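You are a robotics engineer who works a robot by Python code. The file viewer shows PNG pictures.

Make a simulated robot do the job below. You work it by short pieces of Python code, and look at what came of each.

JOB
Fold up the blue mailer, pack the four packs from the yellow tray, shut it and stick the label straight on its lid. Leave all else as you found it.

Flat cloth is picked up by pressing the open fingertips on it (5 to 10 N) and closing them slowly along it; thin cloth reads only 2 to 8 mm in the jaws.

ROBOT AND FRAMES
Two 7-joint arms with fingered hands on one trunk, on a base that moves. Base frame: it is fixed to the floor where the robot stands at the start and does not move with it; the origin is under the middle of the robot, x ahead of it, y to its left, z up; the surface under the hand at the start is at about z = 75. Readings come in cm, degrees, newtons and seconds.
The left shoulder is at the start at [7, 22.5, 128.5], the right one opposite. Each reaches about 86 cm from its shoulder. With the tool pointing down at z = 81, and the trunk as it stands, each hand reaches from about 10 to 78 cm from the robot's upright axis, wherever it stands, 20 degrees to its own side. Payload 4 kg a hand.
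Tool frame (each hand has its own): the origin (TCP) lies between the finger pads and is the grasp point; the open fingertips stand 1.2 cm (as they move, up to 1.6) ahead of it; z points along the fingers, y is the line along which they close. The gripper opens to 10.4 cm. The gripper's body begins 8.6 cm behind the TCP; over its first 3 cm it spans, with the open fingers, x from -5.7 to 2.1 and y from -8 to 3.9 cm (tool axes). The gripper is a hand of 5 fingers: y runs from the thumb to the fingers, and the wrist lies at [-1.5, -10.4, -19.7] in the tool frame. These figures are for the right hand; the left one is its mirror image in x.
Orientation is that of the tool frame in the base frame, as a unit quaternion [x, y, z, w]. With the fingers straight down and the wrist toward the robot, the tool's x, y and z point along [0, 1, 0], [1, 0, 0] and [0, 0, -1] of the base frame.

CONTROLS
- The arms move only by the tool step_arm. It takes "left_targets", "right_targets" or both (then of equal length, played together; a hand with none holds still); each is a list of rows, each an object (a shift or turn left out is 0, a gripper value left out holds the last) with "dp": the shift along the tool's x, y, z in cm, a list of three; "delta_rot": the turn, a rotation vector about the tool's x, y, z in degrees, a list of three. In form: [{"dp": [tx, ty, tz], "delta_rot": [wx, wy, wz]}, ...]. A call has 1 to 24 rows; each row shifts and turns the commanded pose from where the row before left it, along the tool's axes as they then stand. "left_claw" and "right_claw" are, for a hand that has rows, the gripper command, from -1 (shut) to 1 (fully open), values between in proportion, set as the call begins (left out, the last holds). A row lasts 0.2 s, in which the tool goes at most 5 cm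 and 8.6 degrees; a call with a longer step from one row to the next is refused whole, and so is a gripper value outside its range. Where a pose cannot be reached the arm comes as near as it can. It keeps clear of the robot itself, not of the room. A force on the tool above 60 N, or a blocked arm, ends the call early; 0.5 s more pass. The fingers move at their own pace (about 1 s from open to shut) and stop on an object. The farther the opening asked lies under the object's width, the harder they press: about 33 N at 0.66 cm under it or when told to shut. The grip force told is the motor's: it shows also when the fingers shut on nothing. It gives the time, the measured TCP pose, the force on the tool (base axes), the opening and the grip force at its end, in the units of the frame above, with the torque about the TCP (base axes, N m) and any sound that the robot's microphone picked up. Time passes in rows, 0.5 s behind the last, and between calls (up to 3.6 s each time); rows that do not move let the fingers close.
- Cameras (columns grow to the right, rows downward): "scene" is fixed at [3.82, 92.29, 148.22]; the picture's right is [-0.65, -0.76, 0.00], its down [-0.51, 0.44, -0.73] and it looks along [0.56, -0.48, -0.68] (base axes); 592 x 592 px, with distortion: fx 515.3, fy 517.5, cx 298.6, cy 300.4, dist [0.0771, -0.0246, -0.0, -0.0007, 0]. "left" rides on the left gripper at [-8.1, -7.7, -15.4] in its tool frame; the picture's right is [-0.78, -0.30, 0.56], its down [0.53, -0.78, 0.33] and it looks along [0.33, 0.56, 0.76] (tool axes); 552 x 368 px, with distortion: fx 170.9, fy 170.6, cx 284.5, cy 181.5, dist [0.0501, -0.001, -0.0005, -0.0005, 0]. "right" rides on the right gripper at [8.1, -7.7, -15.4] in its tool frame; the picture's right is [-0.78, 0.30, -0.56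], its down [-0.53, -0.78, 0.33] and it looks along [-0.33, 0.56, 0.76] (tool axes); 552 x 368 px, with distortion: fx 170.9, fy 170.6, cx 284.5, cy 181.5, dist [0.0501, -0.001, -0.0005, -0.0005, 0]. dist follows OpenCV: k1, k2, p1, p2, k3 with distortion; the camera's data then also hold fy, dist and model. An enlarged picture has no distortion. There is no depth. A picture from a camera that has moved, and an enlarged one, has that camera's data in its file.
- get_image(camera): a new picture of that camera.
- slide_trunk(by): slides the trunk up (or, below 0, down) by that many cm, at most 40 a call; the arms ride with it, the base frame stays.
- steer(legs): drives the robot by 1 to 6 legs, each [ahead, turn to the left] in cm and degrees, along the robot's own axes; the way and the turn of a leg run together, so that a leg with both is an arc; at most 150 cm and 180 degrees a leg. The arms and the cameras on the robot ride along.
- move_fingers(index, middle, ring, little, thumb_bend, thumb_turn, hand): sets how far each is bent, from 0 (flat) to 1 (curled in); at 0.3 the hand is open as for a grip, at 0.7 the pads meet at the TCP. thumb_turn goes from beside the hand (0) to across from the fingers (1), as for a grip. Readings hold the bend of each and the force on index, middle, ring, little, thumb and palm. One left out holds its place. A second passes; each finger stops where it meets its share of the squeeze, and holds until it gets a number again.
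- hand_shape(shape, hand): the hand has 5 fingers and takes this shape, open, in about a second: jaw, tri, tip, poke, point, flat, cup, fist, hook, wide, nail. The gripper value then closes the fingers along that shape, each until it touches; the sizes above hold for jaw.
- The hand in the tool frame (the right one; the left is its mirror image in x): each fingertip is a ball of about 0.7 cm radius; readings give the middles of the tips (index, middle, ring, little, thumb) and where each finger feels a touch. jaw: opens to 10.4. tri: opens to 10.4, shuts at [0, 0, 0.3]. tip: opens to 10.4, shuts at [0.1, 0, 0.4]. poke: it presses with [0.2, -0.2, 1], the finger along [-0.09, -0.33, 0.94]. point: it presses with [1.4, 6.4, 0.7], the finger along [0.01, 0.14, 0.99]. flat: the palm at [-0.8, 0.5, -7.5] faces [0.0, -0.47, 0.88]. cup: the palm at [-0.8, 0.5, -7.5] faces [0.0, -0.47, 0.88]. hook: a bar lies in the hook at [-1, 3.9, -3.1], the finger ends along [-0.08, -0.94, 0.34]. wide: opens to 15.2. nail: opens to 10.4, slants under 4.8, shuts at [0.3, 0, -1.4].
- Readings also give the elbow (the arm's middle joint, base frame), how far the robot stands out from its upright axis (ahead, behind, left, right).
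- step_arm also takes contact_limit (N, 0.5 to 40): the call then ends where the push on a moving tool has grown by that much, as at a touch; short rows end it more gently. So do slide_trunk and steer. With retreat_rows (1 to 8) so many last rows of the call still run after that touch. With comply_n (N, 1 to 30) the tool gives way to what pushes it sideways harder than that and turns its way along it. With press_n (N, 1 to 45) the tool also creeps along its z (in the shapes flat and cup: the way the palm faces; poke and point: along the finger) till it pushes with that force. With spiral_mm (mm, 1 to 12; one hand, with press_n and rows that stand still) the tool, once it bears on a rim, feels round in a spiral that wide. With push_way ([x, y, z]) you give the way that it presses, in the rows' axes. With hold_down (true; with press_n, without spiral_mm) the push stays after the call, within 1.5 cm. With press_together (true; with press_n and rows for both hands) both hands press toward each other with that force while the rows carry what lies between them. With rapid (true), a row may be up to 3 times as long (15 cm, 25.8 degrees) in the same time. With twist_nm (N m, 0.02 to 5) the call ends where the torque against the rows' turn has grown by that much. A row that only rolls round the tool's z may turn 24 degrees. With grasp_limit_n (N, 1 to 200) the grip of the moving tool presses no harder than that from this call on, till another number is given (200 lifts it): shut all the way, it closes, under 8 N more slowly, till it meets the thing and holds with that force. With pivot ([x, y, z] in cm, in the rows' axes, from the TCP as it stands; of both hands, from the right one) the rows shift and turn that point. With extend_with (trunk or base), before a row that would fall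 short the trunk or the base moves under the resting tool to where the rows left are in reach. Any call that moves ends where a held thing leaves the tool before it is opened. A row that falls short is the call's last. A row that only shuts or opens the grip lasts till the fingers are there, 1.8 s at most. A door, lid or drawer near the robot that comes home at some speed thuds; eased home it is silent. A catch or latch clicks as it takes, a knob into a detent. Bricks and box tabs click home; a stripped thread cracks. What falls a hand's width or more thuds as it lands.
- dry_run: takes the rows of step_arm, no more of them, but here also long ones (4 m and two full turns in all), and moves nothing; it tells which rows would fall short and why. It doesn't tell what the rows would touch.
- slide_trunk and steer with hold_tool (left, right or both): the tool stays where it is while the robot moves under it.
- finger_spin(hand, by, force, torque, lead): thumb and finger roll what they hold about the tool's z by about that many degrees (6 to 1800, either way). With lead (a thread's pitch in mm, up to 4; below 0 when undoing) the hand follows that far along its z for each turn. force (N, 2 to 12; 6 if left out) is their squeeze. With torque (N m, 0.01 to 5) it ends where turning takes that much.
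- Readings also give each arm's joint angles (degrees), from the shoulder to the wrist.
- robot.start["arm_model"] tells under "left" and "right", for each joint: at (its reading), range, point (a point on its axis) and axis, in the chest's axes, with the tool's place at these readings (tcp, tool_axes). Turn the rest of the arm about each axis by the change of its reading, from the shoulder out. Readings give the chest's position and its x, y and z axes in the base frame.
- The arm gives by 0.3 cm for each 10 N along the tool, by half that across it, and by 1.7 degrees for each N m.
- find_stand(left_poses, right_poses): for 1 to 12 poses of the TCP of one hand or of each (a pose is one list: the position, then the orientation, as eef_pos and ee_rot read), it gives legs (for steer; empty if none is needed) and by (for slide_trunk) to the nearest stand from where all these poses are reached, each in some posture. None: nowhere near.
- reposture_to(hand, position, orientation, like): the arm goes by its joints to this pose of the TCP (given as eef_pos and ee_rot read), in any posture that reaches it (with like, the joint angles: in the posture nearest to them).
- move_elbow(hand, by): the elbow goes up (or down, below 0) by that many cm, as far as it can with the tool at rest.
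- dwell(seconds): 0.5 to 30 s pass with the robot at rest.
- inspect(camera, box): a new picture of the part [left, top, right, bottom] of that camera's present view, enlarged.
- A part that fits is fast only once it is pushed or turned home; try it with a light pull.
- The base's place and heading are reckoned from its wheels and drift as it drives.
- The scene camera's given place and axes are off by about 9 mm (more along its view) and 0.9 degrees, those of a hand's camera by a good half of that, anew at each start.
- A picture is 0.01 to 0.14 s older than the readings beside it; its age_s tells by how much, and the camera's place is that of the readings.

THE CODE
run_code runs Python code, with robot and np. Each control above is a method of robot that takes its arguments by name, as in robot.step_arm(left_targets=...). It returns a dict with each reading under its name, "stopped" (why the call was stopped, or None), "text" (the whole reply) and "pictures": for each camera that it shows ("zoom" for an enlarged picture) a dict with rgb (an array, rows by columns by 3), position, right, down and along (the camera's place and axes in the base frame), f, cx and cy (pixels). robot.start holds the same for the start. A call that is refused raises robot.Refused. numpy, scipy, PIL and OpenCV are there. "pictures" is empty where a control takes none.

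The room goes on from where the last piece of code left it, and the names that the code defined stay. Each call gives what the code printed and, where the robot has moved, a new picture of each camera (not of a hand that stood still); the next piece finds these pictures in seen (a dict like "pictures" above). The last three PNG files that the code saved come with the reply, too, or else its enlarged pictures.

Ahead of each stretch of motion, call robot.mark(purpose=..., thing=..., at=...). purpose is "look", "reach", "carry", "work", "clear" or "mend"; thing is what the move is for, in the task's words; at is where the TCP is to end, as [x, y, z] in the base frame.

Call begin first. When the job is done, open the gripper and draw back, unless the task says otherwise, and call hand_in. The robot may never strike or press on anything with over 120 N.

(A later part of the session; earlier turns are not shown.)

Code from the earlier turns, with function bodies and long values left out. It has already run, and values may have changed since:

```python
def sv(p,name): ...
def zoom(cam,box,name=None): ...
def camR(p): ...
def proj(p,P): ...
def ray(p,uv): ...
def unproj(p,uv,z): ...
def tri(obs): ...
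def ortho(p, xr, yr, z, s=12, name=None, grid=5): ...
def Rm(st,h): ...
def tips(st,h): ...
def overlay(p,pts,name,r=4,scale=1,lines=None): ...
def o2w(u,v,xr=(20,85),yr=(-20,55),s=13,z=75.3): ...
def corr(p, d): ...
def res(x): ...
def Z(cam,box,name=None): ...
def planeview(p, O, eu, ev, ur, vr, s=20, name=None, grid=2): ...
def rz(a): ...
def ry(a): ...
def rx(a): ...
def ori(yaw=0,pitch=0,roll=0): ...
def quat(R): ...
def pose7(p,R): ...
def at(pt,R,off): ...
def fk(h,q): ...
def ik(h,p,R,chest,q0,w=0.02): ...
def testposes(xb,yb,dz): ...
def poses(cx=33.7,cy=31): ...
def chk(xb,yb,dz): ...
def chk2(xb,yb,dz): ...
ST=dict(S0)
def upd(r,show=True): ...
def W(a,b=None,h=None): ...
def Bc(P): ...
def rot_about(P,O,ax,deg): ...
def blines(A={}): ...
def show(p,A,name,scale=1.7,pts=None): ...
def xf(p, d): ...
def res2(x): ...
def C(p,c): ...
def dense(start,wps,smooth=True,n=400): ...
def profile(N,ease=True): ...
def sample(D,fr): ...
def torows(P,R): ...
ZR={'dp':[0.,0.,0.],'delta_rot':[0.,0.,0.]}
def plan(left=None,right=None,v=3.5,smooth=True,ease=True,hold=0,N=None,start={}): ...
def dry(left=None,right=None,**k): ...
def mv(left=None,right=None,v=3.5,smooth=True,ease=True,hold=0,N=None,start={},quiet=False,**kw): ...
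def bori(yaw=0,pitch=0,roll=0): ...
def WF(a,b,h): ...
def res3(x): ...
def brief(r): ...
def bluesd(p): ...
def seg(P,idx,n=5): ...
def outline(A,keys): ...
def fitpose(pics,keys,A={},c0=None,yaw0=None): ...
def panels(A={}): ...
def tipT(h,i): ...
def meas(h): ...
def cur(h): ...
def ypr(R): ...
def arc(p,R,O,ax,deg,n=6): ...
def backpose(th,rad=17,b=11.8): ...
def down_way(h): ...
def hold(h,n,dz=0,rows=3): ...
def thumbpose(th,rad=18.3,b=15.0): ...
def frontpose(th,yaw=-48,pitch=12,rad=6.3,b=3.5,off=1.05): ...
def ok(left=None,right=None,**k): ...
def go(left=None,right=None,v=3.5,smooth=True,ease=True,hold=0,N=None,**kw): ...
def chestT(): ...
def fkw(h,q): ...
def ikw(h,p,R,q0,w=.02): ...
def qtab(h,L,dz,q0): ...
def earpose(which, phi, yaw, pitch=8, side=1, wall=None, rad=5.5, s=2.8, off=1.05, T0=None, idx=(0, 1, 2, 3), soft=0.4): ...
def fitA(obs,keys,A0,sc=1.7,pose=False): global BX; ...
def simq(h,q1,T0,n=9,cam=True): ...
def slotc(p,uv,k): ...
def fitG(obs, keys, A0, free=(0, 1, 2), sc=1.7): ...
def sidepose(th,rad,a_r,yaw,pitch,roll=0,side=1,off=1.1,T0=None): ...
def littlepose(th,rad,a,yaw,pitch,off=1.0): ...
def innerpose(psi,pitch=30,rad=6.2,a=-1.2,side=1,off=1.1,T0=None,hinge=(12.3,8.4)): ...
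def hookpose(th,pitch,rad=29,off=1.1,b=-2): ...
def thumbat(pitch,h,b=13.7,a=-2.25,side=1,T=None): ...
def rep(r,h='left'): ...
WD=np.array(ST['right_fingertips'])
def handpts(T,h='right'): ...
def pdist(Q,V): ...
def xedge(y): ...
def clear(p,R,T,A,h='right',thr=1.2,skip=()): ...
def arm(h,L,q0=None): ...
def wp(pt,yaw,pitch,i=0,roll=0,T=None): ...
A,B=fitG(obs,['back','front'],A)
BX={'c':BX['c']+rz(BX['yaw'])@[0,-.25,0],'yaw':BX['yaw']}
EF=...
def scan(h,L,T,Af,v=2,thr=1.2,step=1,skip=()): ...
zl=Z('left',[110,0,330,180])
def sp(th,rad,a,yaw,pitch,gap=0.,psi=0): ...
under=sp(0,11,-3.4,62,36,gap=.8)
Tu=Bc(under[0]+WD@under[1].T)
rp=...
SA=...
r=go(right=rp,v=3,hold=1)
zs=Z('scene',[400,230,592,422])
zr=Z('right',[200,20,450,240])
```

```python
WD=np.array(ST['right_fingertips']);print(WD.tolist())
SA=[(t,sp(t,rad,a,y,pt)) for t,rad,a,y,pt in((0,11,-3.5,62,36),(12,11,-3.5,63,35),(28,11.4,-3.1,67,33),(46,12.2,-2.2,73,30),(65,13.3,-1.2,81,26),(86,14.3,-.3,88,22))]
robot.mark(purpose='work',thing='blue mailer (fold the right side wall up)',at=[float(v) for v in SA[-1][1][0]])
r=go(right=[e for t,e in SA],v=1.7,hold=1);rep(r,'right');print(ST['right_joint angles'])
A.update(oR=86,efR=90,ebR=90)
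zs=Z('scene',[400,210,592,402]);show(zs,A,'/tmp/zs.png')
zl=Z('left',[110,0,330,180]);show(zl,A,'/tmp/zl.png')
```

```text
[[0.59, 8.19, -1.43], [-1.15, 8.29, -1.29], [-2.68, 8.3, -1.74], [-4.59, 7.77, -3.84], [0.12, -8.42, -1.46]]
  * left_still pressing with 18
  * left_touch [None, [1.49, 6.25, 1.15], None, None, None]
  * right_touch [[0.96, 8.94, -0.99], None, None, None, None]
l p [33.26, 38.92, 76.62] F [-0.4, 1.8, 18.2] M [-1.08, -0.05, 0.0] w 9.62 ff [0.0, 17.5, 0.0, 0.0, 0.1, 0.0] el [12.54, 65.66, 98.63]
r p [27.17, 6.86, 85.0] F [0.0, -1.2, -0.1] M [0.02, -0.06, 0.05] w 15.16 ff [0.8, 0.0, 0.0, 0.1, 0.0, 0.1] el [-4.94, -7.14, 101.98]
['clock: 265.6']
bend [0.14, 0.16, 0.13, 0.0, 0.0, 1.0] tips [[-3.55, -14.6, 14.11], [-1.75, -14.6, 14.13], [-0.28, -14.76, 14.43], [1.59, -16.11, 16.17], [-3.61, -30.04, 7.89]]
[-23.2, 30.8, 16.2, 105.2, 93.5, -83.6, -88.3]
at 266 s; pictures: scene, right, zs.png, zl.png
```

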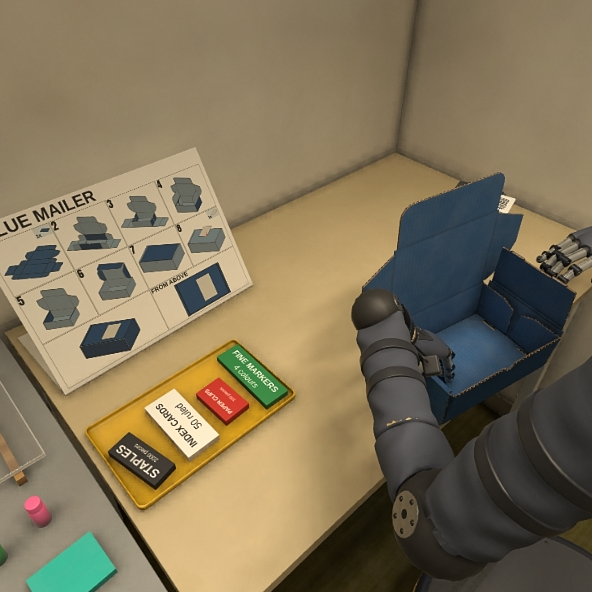

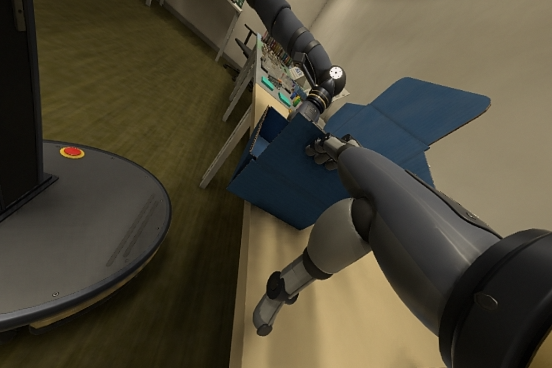

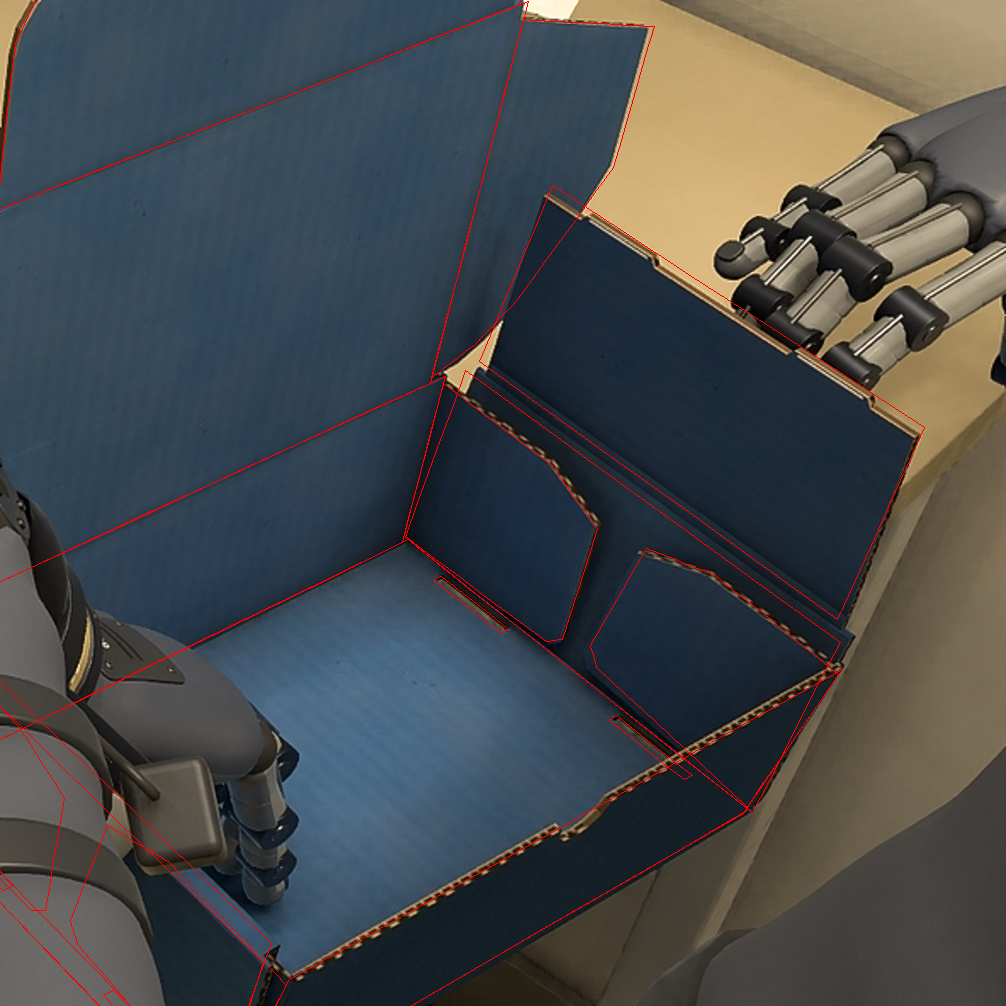

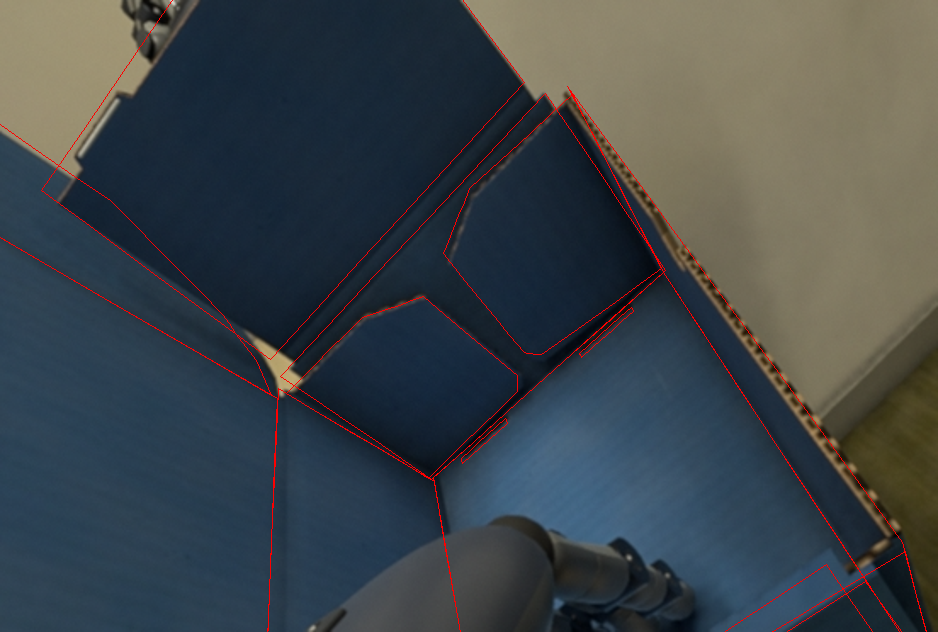

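```python
SB=[(t,innerpose(t,pt,rad=6.0,a=-1.6,side=-1,T0=WD)) for t,pt in((12,21),(25,20),(38,18),(51,16),(64,14),(77,12),(90,10),(103,8))]
for t,(p,R) in SB: print(t,np.round(Bc(p+WD@R.T)[[0,1,3,4]],1).tolist(),clear(p,R,WD,dict(A,oR=90,iR=t),thr=1.5))
robot.mark(purpose='work',thing='blue mailer (roll the right inner wall over the ears)',at=[float(v) for v in SB[-1][1][0]])
r=go(right=[e for t,e in SB],v=1.0,hold=1);rep(r,'right');print(ST['right_joint angles'])
A.update(oR=90,iR=103)
zs=Z('scene',[400,210,592,402]);show(zs,A,'/tmp/zs.png')
zl=Z('left',[110,0,330,180]);show(zl,A,'/tmp/zl.png')
zr=Z('right',[200,60,400,260]);show(zr,A,'/tmp/zr.png')
```

```text
12 [[-3.3, -12.3, 14.6], [-1.6, -12.1, 14.5], [1.8, -13.5, 16.7], [-2.9, -27.8, 8.7]] {'iR': ('f1', -0.1)}
25 [[-3.3, -10.9, 14.4], [-1.6, -10.8, 14.3], [1.8, -12.1, 16.5], [-2.9, -26.5, 8.7]] {'iR': ('f1', -0.1)}
38 [[-3.3, -9.6, 13.9], [-1.6, -9.5, 13.8], [1.8, -10.8, 16.1], [-2.9, -25.4, 8.8]] {'iR': ('f1', -0.1)}
51 [[-3.3, -8.5, 13.1], [-1.6, -8.3, 13.0], [1.8, -9.5, 15.3], [-2.9, -24.4, 8.6]] {'iR': ('f1', -0.1)}
64 [[-3.3, -7.5, 12.1], [-1.6, -7.4, 12.0], [1.8, -8.5, 14.4], [-2.9, -23.6, 8.1]] {'iR': ('f1', -0.1)}
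77 [[-3.3, -6.8, 10.9], [-1.6, -6.7, 10.8], [1.8, -7.7, 13.2], [-2.9, -23.1, 7.5]] {'iR': ('f1', -0.1)}
90 [[-3.3, -6.4, 9.6], [-1.6, -6.3, 9.5], [1.8, -7.3, 11.9], [-2.9, -22.8, 6.8]] {'iR': ('f1', -0.1)}
103 [[-3.3, -6.3, 8.2], [-1.6, -6.2, 8.1], [1.8, -7.1, 10.6], [-2.9, -22.8, 6.0]] {'iR': ('f1', -0.1)}
  * left_still pressing with 18
  * left_touch [None, [1.58, 6.16, 1.08], None, None, None]
  * right_touch [[0.57, 8.13, -0.79], [-1.13, 8.25, -0.75], None, None, None]
l p [33.23, 38.93, 76.62] F [0.1, 2.1, 17.4] M [-1.03, -0.1, -0.04] w 9.62 ff [0.0, 17.9, 0.1, 0.0, 0.0, 0.0] el [12.04, 65.82, 98.73]
r p [28.78, 14.16, 80.98] F [-0.1, -0.8, 2.6] M [0.09, -0.05, -0.01] w 15.18 ff [0.4, 1.5, 0.0, 0.1, 0.1, 0.0] el [-1.9, -5.06, 99.93]
['clock: 270.0']
bend [0.14, 0.15, 0.13, 0.0, 0.0, 1.0] tips [[-3.24, -6.35, 8.3], [-1.53, -6.14, 8.19], [0.03, -6.28, 8.6], [1.94, -7.11, 10.6], [-2.76, -22.79, 5.91]]
[-16.3, 28.2, -1.6, 110.9, 69.5, -76.4, -73.7]
at 271 s; pictures: scene, right, zs.png, zl.png, zr.png
```

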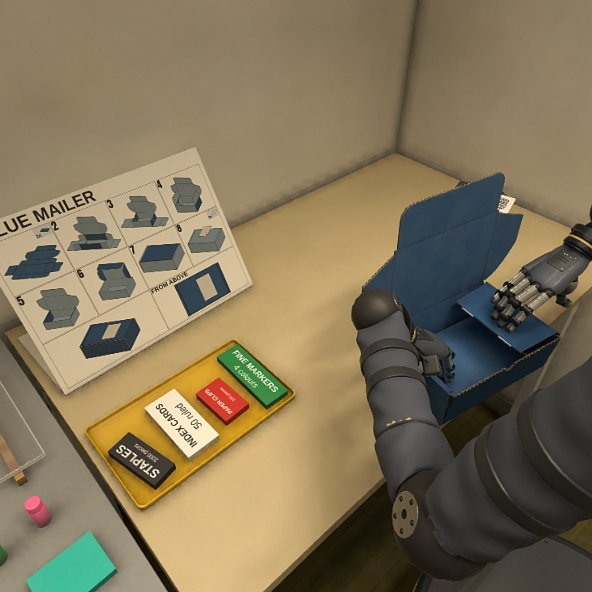

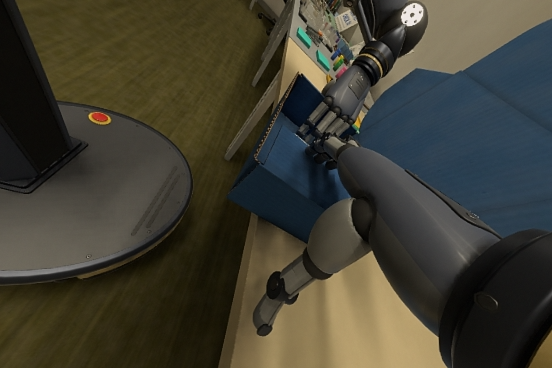

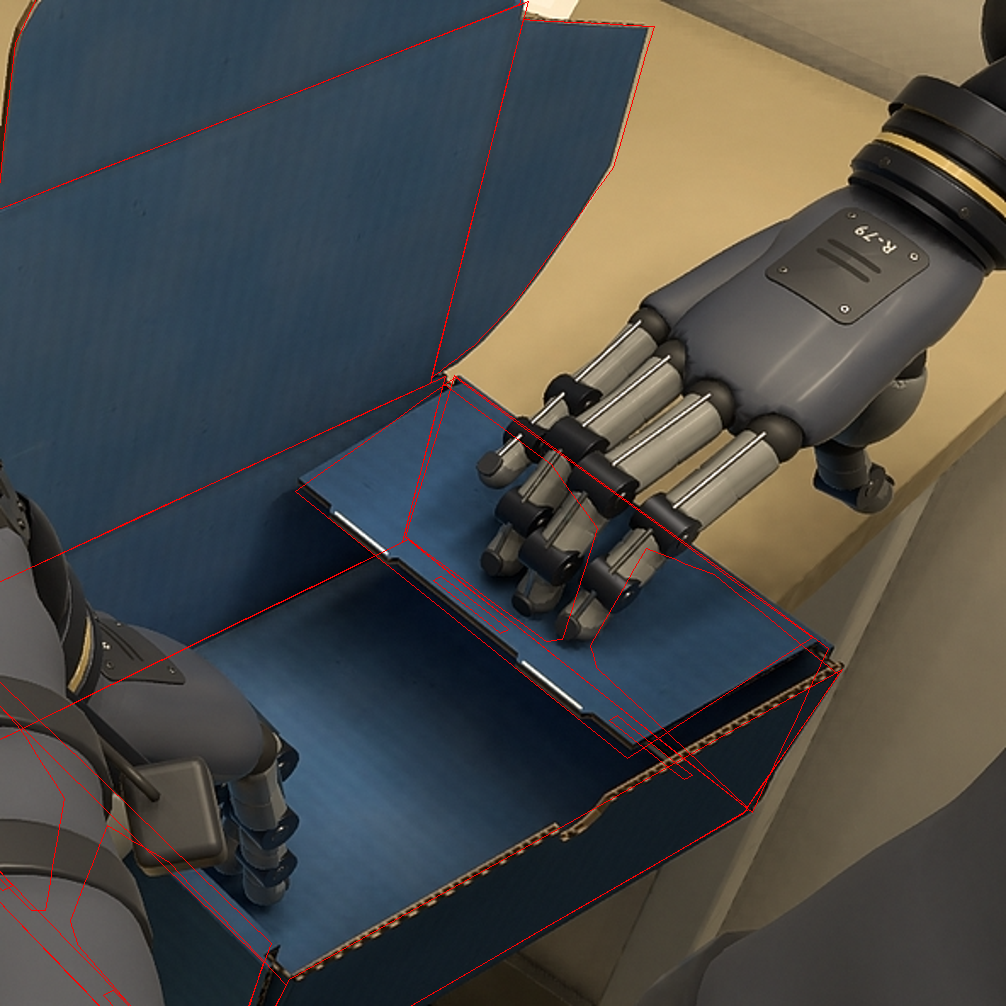

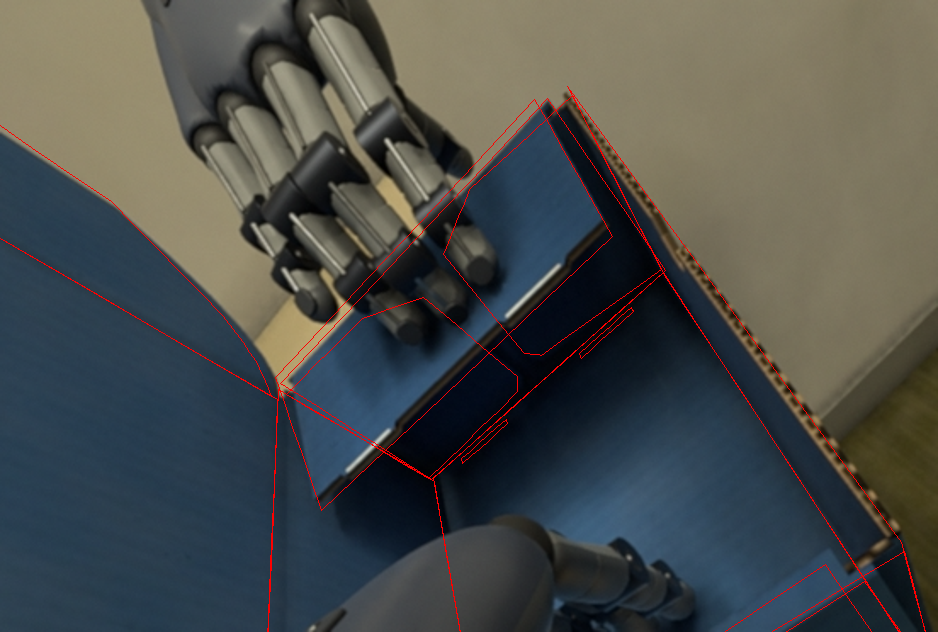

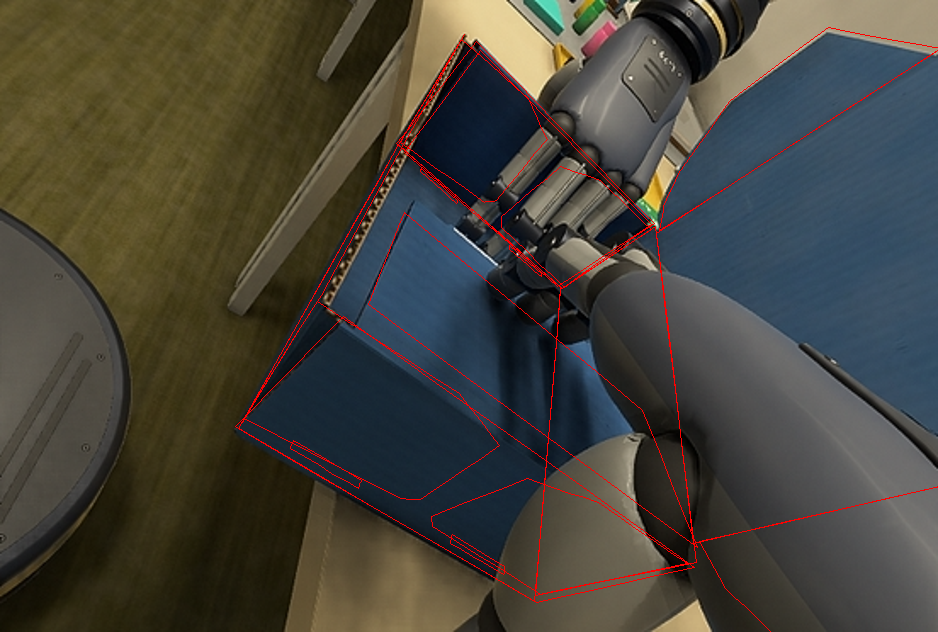

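```python
Rr_=bori(90,3)
robot.mark(purpose='work',thing='blue mailer (roll the right inner wall down to its slots)',at=[float(v) for v in W(-1.6,-12.1,2.7)])
r=go(right=[(W(-2.1,-12.1,5.0),Rr_)],N=4,ease=False,right_claw=0.05);rep(r,'right')
T=Bc(tips(ST,'right'))
if not r['stopped'] and -8.2<T[1,1]<-6.3:
    r=go(right=[(W(-1.6,-11.4,2.9),bori(90,1))],N=4,ease=False,right_claw=-0.52);rep(r,'right')
A.update(oR=90,iR=160)
zs=Z('scene',[400,210,592,402]);show(zs,A,'/tmp/zs.png')
zl=Z('left',[170,40,310,170]);show(zl,A,'/tmp/zl.png')
zr=Z('right',[200,60,400,260]);show(zr,A,'/tmp/zr.png')
```

```text
* left_still pressing with 18
  * left_touch [None, [1.49, 6.25, 1.14], None, None, None]
  * right_touch [None, None, [-2.71, 5.39, 0.47], None, None]
l p [33.29, 38.85, 76.75] F [0.5, 0.7, 18.3] M [-1.09, -0.06, 0.06] w 9.51 ff [0.1, 17.3, 0.0, 0.1, 0.0, 0.0] el [12.2, 65.61, 98.39]
r p [29.51, 16.2, 80.5] F [0.0, 0.6, 1.6] M [0.08, -0.04, 0.03] w 10.27 ff [0.1, 0.0, 1.7, 0.0, 0.1, 0.1] el [-0.29, -3.86, 99.03]
['clock: 273.0']
bend [0.28, 0.26, 0.32, 0.4, 0.36, 0.97] tips [[-2.81, -5.71, 5.58], [-1.16, -5.59, 5.57], [0.43, -6.49, 5.56], [2.02, -7.39, 6.92], [-2.17, -17.46, 4.55]]
at 274 s; pictures: scene, right, zs.png, zl.png, zr.png
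```

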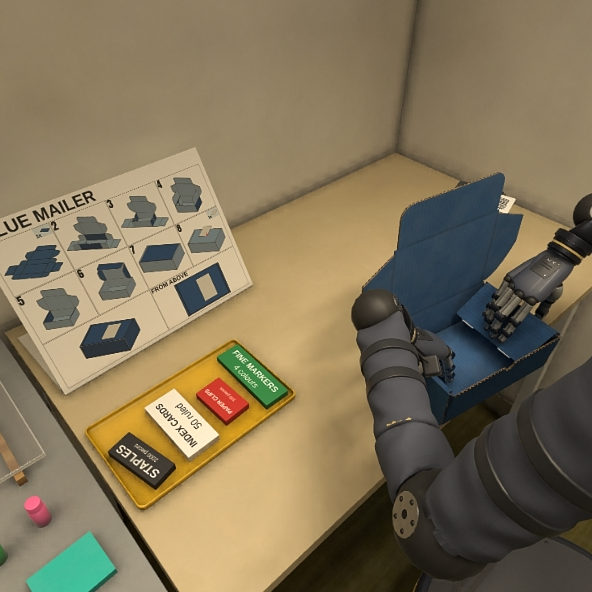

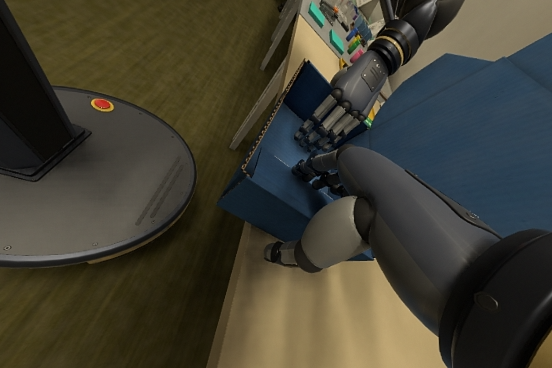

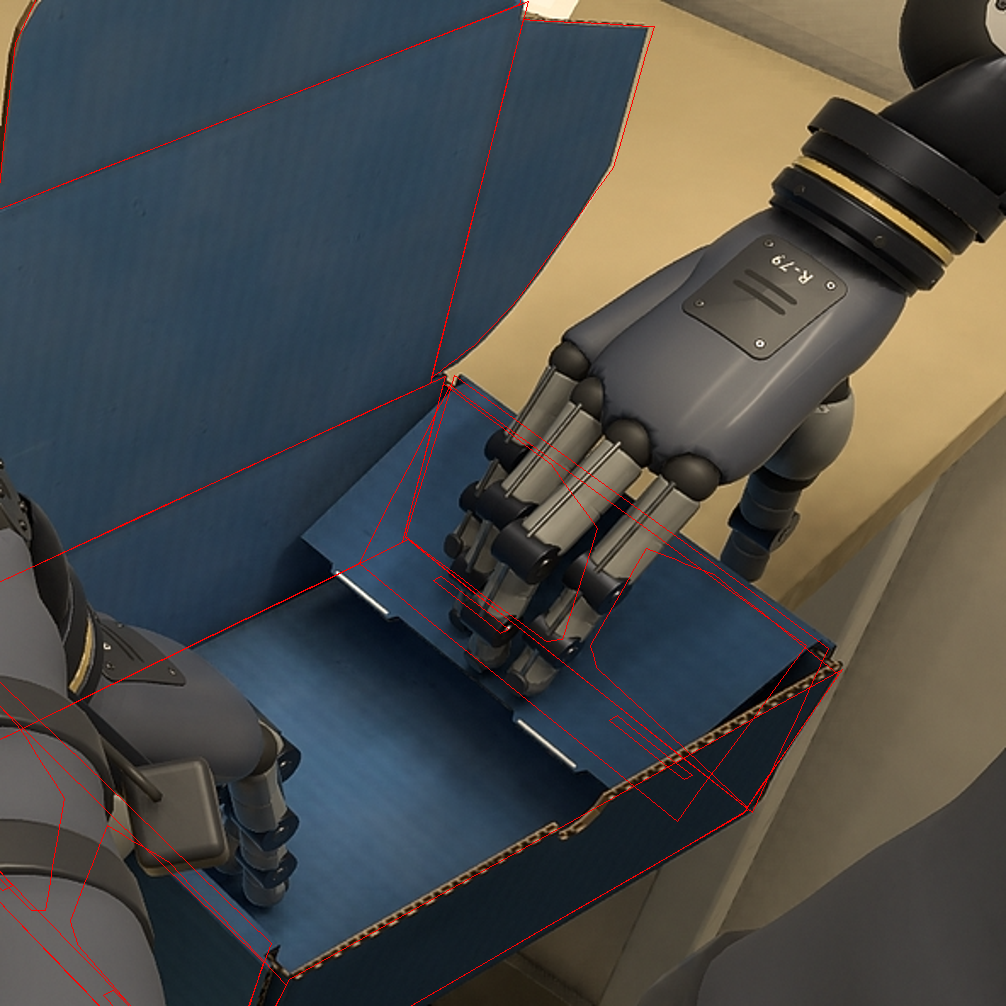

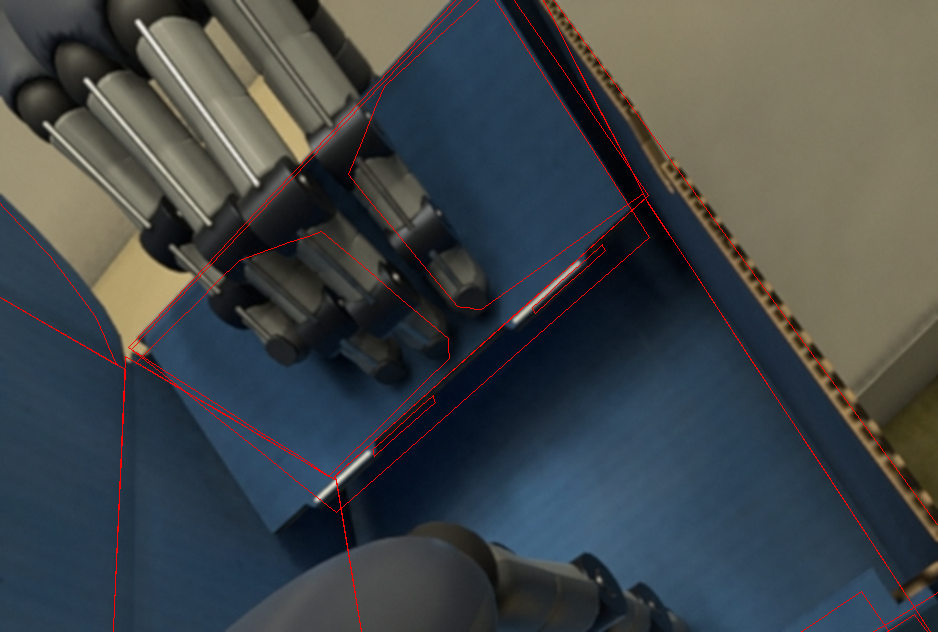

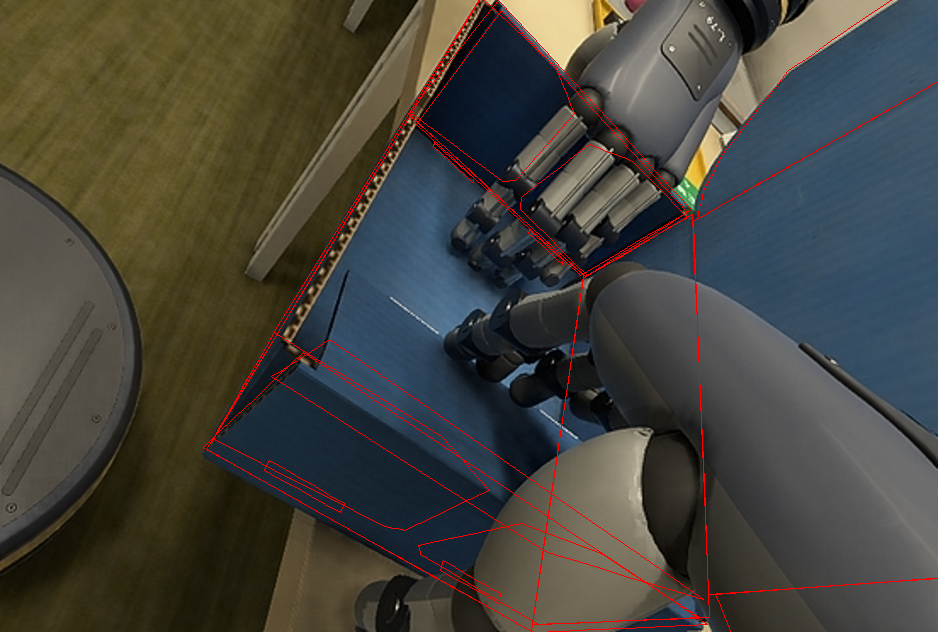

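```python
p,R=cur('right')
r=go(right=[(W(-1.8,-12.0,4.3),bori(90,2))],N=4,hold=1,right_claw=-1,grasp_limit_n=8);rep(r,'right')
zs=Z('scene',[400,210,592,402]);show(zs,A,'/tmp/zs.png')
zr=Z('right',[200,60,400,260]);show(zr,A,'/tmp/zr.png')
```

```text
* left_still pressing with 18
  * left_touch [None, [1.51, 6.3, 1.09], None, None, None]
  * right_touch [[0.58, 4.35, 0.95], None, [-2.65, 3.89, 0.56], None, None]
l p [33.33, 38.81, 76.77] F [0.8, 0.9, 16.2] M [-1.09, -0.09, 0.03] w 9.6 ff [0.0, 17.1, 0.0, 0.0, 0.0, 0.0] el [12.28, 66.02, 98.63]
r p [30.08, 17.42, 80.03] F [-0.2, 0.1, 1.7] M [0.04, 0.0, -0.02] w 6.68 ff [0.5, 0.3, 0.5, 0.1, 0.0, 0.1] el [0.61, -3.24, 98.67]
['clock: 277.9']
bend [0.39, 0.38, 0.43, 0.44, 0.49, 1.0] tips [[-2.44, -5.98, 4.48], [-0.74, -6.0, 4.48], [0.86, -6.52, 4.84], [2.52, -6.61, 6.05], [-1.95, -13.94, 4.28]]
at 279 s; pictures: scene, right, zs.png, zr.png
```

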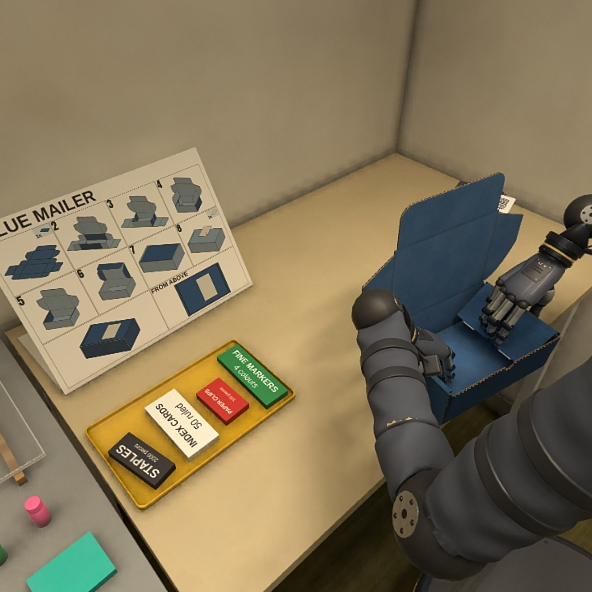

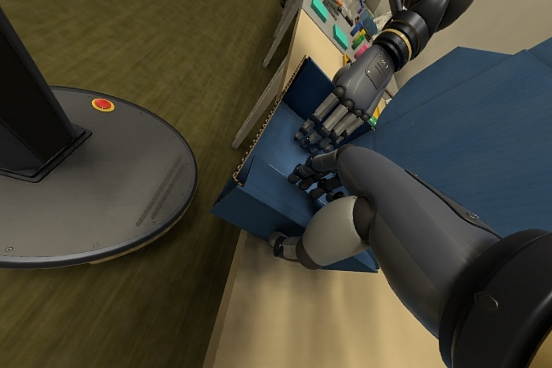

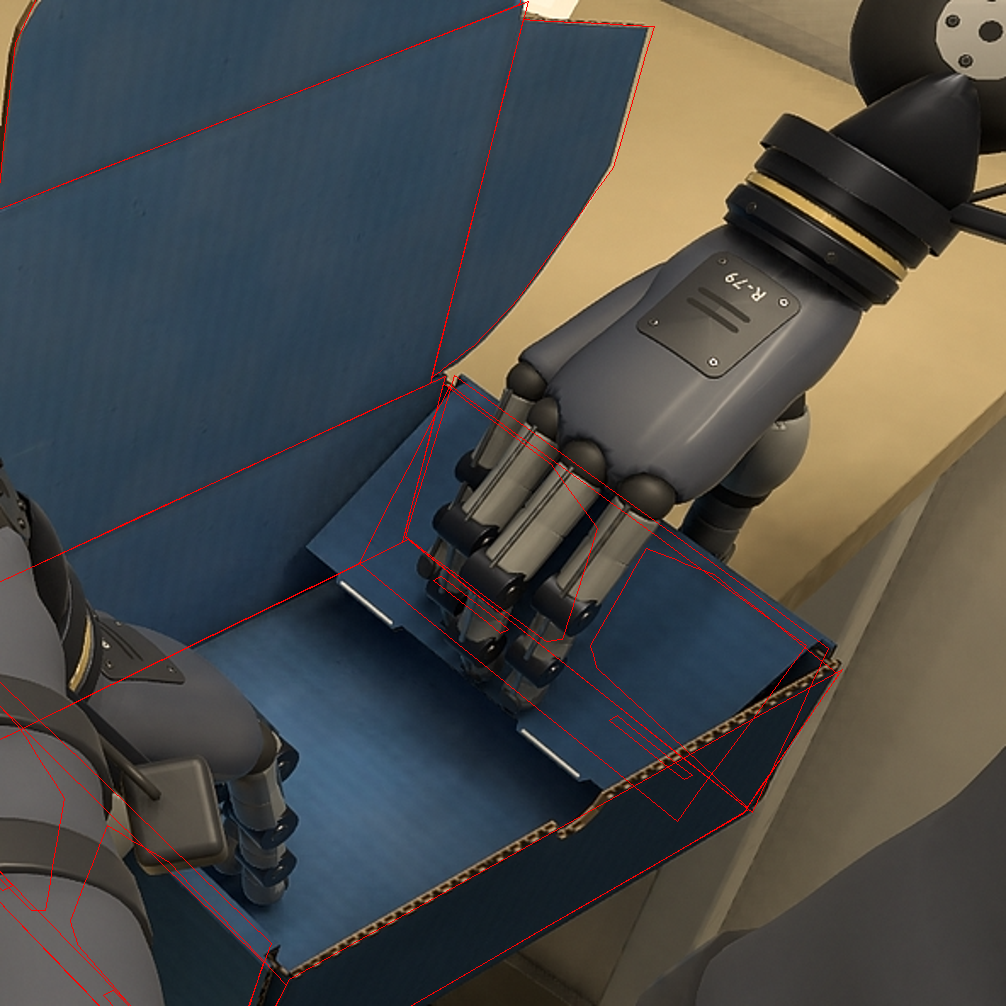

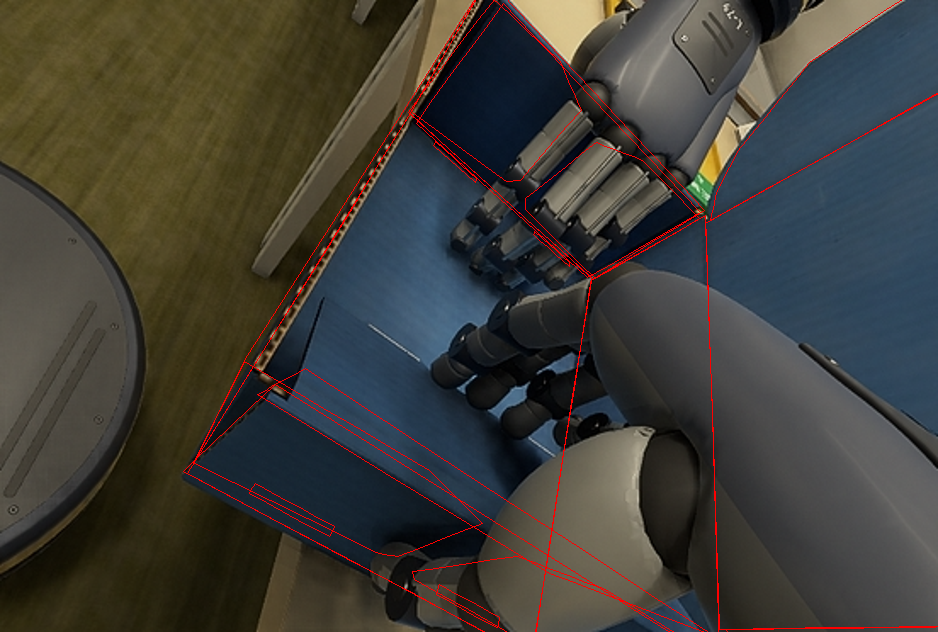

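```python
r=upd(robot.dwell(seconds=0.5));rep(r,'right');print(ST['right_fingertips'],Bc(cur('right')[0]),Bc(ST['right_eef_pos']))
zs=Z('scene',[400,210,592,402]);show(zs,A,'/tmp/zs.png')
zl=Z('left',[170,40,310,170]);show(zl,A,'/tmp/zl.png')
```

```text
* left_mean force [0.24, 1.16, 17.59]
  * left_still pressing with 18
  * left_touch [None, [1.46, 6.26, 1.03], None, None, None]
  * right_mean force [-1.03, -4.41, 0.76]
  * right_touch [[0.63, 3.54, 0.83], [-1.1, 3.59, 0.88], None, None, [0.08, -1.91, 0.27]]
l p [33.31, 38.78, 76.78] F [0.5, 1.1, 16.6] M [-1.06, -0.04, -0.01] w 9.59 ff [0.1, 17.3, 0.0, 0.0, 0.0, 0.1] el [12.28, 66.02, 98.63]
r p [30.03, 17.18, 79.91] F [-0.6, -3.5, -0.4] M [-0.01, 0.01, 0.02] w 5.3 ff [1.2, 0.4, 0.4, 0.0, 6.1, 0.1] el [0.75, -3.46, 98.81]
['clock: 281.4']
bend [0.45, 0.44, 0.48, 0.44, 0.53, 1.0] tips [[-2.5, -7.2, 4.31], [-0.74, -7.0, 4.35], [0.85, -7.49, 4.71], [2.39, -6.89, 5.85], [-1.83, -13.59, 4.2]]
[[0.65, 3.87, 0.43], [-1.11, 4.07, 0.38], [-2.7, 3.59, 0.0], [-4.23, 4.22, -1.13], [-0.01, -2.52, 0.33]] [ -1.77 -10.83   4.68] [ -1.84 -11.08   4.61]
at 282 s; pictures: scene, right, zs.png, zl.png
```

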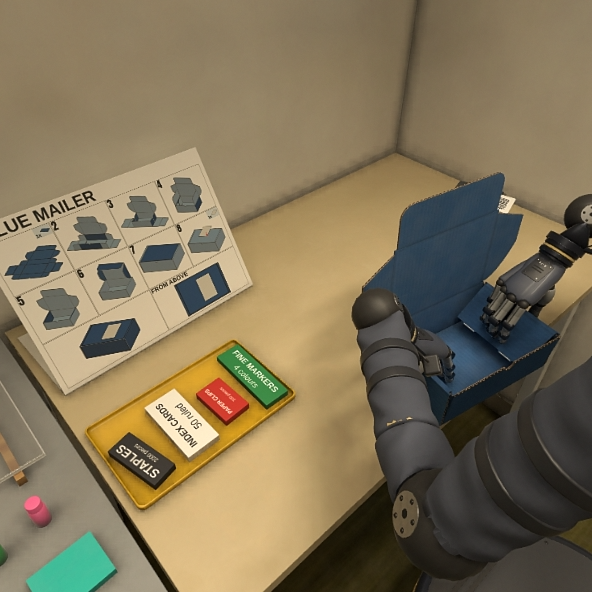

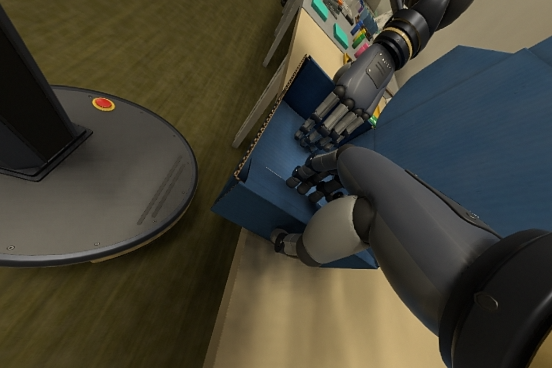

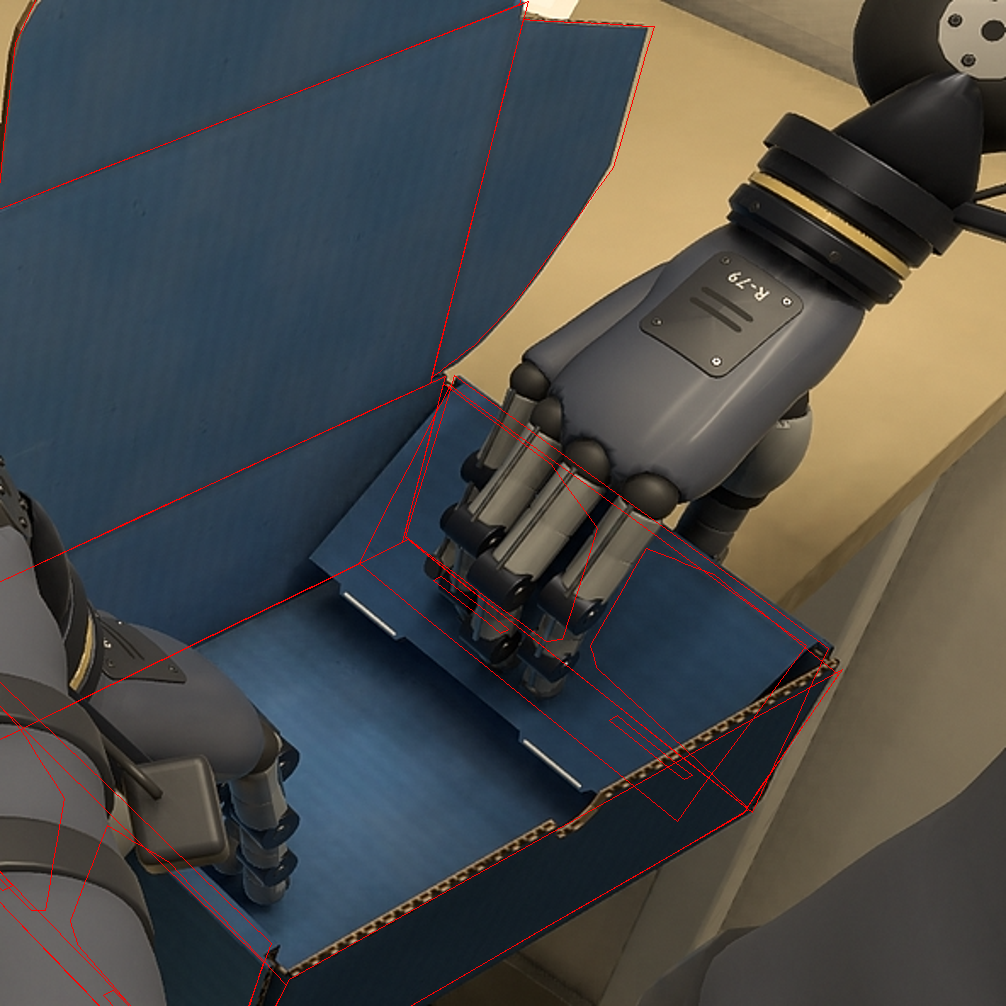

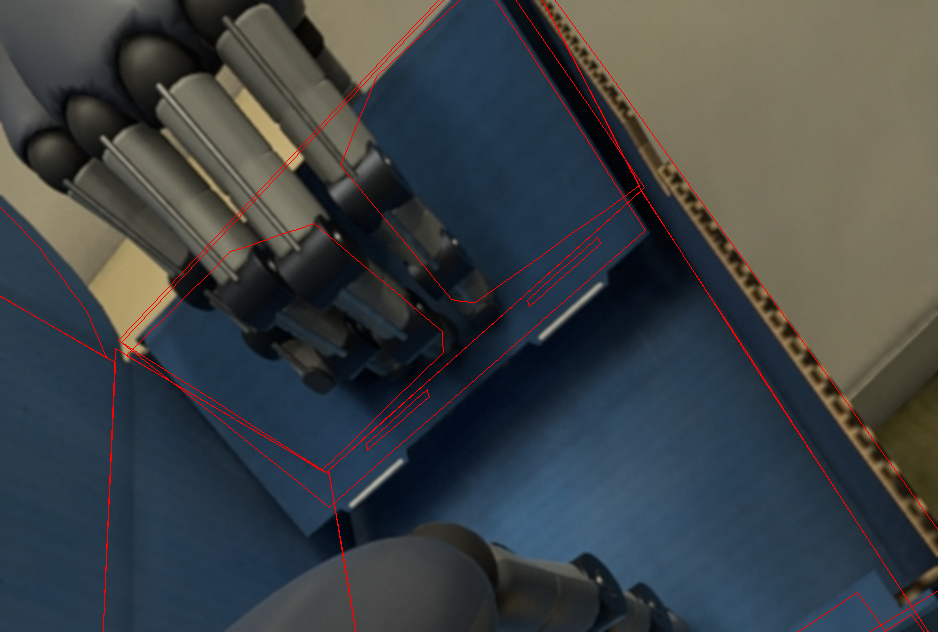

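```python
r=go(right=[(W(-1.4,-12.2,2.8),bori(90,0))],N=5,hold=2);rep(r,'right')
r=robot.step_arm(right_targets=[ZR]*7,right_claw=-1,grasp_limit_n=30);upd(r);rep(r,'right')
A.update(iR=175)
zs=Z('scene',[400,210,592,402]);show(zs,A,'/tmp/zs.png')
zl=Z('left',[200,60,300,160],'/tmp/zl.png')
```

```text
* left_mean force [0.13, 1.13, 16.67]
  * left_still pressing with 18
  * left_touch [None, [1.53, 6.18, 1.13], None, None, None]
  * right_mean force [-1.12, -0.17, 2.3]
  * right_touch [[0.72, 2.6, 0.63], None, [-2.69, 2.42, 0.2], None, [0.05, -0.81, 0.22]]
l p [33.31, 38.83, 76.74] F [0.2, 0.9, 15.7] M [-1.02, -0.1, 0.01] w 9.57 ff [0.0, 16.5, 0.0, 0.1, 0.0, 0.1] el [12.33, 65.75, 98.81]
r p [30.27, 15.99, 78.21] F [-0.7, -0.5, 1.1] M [0.01, -0.03, 0.04] w 3.75 ff [1.4, 0.0, 0.8, 0.0, 3.0, 0.1] el [0.46, -3.51, 98.77]
['clock: 286.3']
bend [0.51, 0.5, 0.53, 0.44, 0.63, 1.0] tips [[-2.07, -9.09, 2.49], [-0.35, -8.91, 2.61], [1.3, -9.24, 2.97], [2.79, -7.99, 4.04], [-1.34, -13.68, 2.68]]
  * left_mean force [0.37, 2.19, 18.19]
  * left_still pressing with 18
  * left_touch [None, [1.51, 6.02, 1.28], None, None, None]
  * right_mean force [-2.16, -6.88, 1.6]
  * right_touch [[0.6, 1.66, 0.3], [-1.16, 1.59, 0.33], [-2.68, 1.55, 0.07], None, [0.09, -0.1, -0.01]]
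l p [33.34, 38.91, 76.78] F [-0.1, 4.1, 21.1] M [-1.15, -0.12, 0.06] w 9.6 ff [0.1, 20.3, 0.1, 0.0, 0.1, 0.1] el [12.27, 65.96, 98.65]
r p [30.31, 15.6, 78.02] F [-3.0, -10.7, 1.3] M [-0.05, 0.02, -0.02] w 2.4 ff [8.2, 1.9, 1.4, 0.0, 22.2, 0.1] el [0.68, -3.33, 98.51]
['clock: 288.2']
bend [0.61, 0.6, 0.6, 0.47, 0.65, 1.0] tips [[-1.93, -10.6, 2.31], [-0.25, -10.35, 2.45], [1.38, -10.51, 2.78], [2.88, -8.89, 3.81], [-1.27, -13.22, 2.62]]
at 289 s; pictures: scene, right, zs.png, zl.png
```

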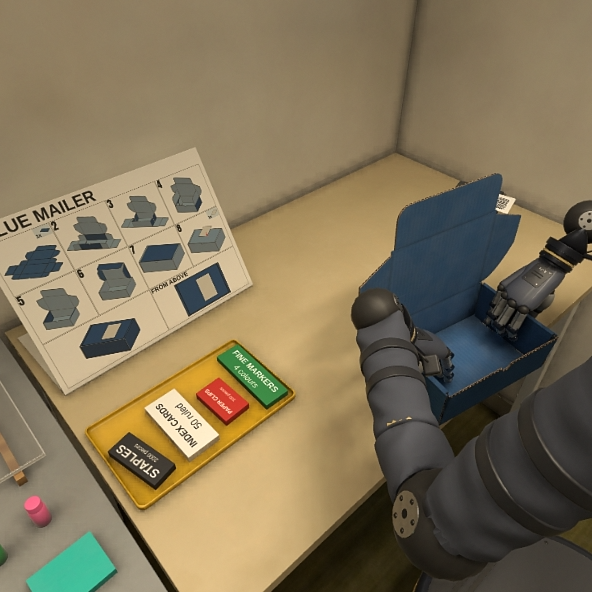

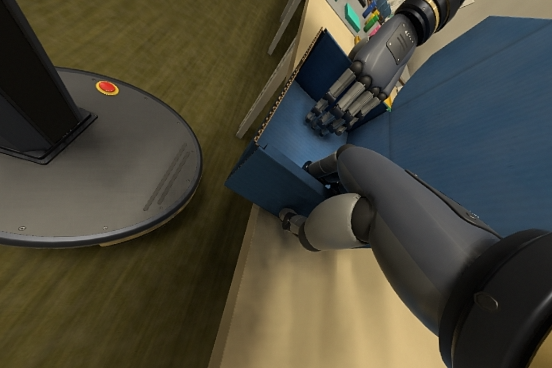

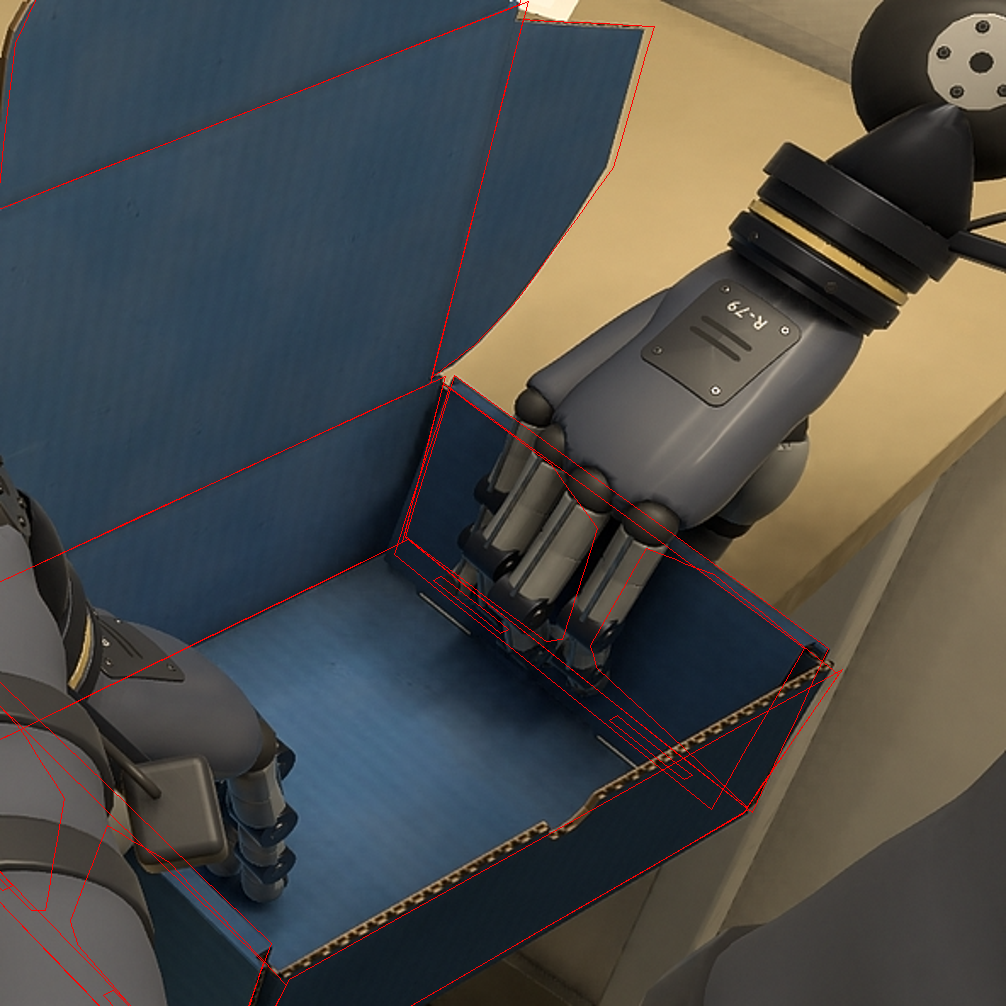

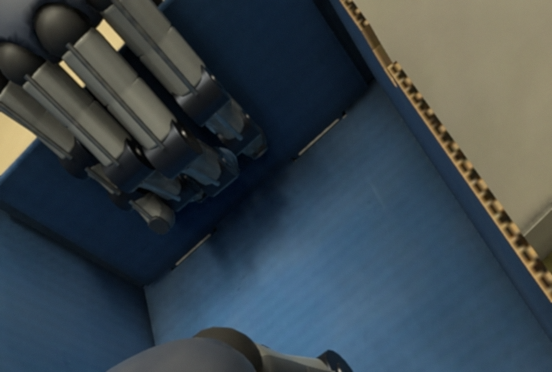

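```python
def relrows(h,d,n=3,hold=0):
    R=Rm(ST,h);return [{'dp':[float(x) for x in (R.T@np.array(d,float))/n]}]*n+[ZR]*hold
ea,eb,ez=rz(BX['yaw']).T
r=robot.step_arm(right_targets=relrows('right',-0.7*eb,3,3));upd(r);rep(r,'right')
zs=Z('scene',[400,210,592,402]);show(zs,A,'/tmp/zs.png')
zl=Z('left',[200,60,300,160],'/tmp/zl.png')
```

```text
* left_mean force [0.72, 7.34, 18.22]
  * left_still pressing with 18
  * left_touch [None, [1.43, 6.19, 1.11], None, None, None]
  * right_mean force [-0.02, -1.78, -0.1]
  * right_touch [[0.71, 1.35, 0.28], [-1.12, 1.3, 0.16], [-2.69, 1.28, -0.08], None, [0.07, 0.3, 0.07]]
l p [33.43, 39.29, 76.78] F [0.9, 8.3, 18.5] M [-1.1, -0.09, 0.1] w 9.6 ff [0.1, 18.9, 0.0, 0.1, 0.0, 0.1] el [12.17, 65.9, 99.0]
r p [30.23, 15.32, 78.08] F [-0.1, -1.5, 0.2] M [-0.01, 0.03, 0.07] w 1.33 ff [10.1, 5.6, 3.9, 0.0, 21.2, 0.1] el [0.47, -3.85, 98.79]
['clock: 292.5']
bend [0.63, 0.64, 0.63, 0.46, 0.75, 1.0] tips [[-2.12, -11.2, 2.43], [-0.31, -11.13, 2.69], [1.38, -11.11, 2.79], [2.77, -8.97, 3.91], [-1.37, -13.04, 2.66]]
at 293 s; pictures: scene, right, zs.png, zl.png
```

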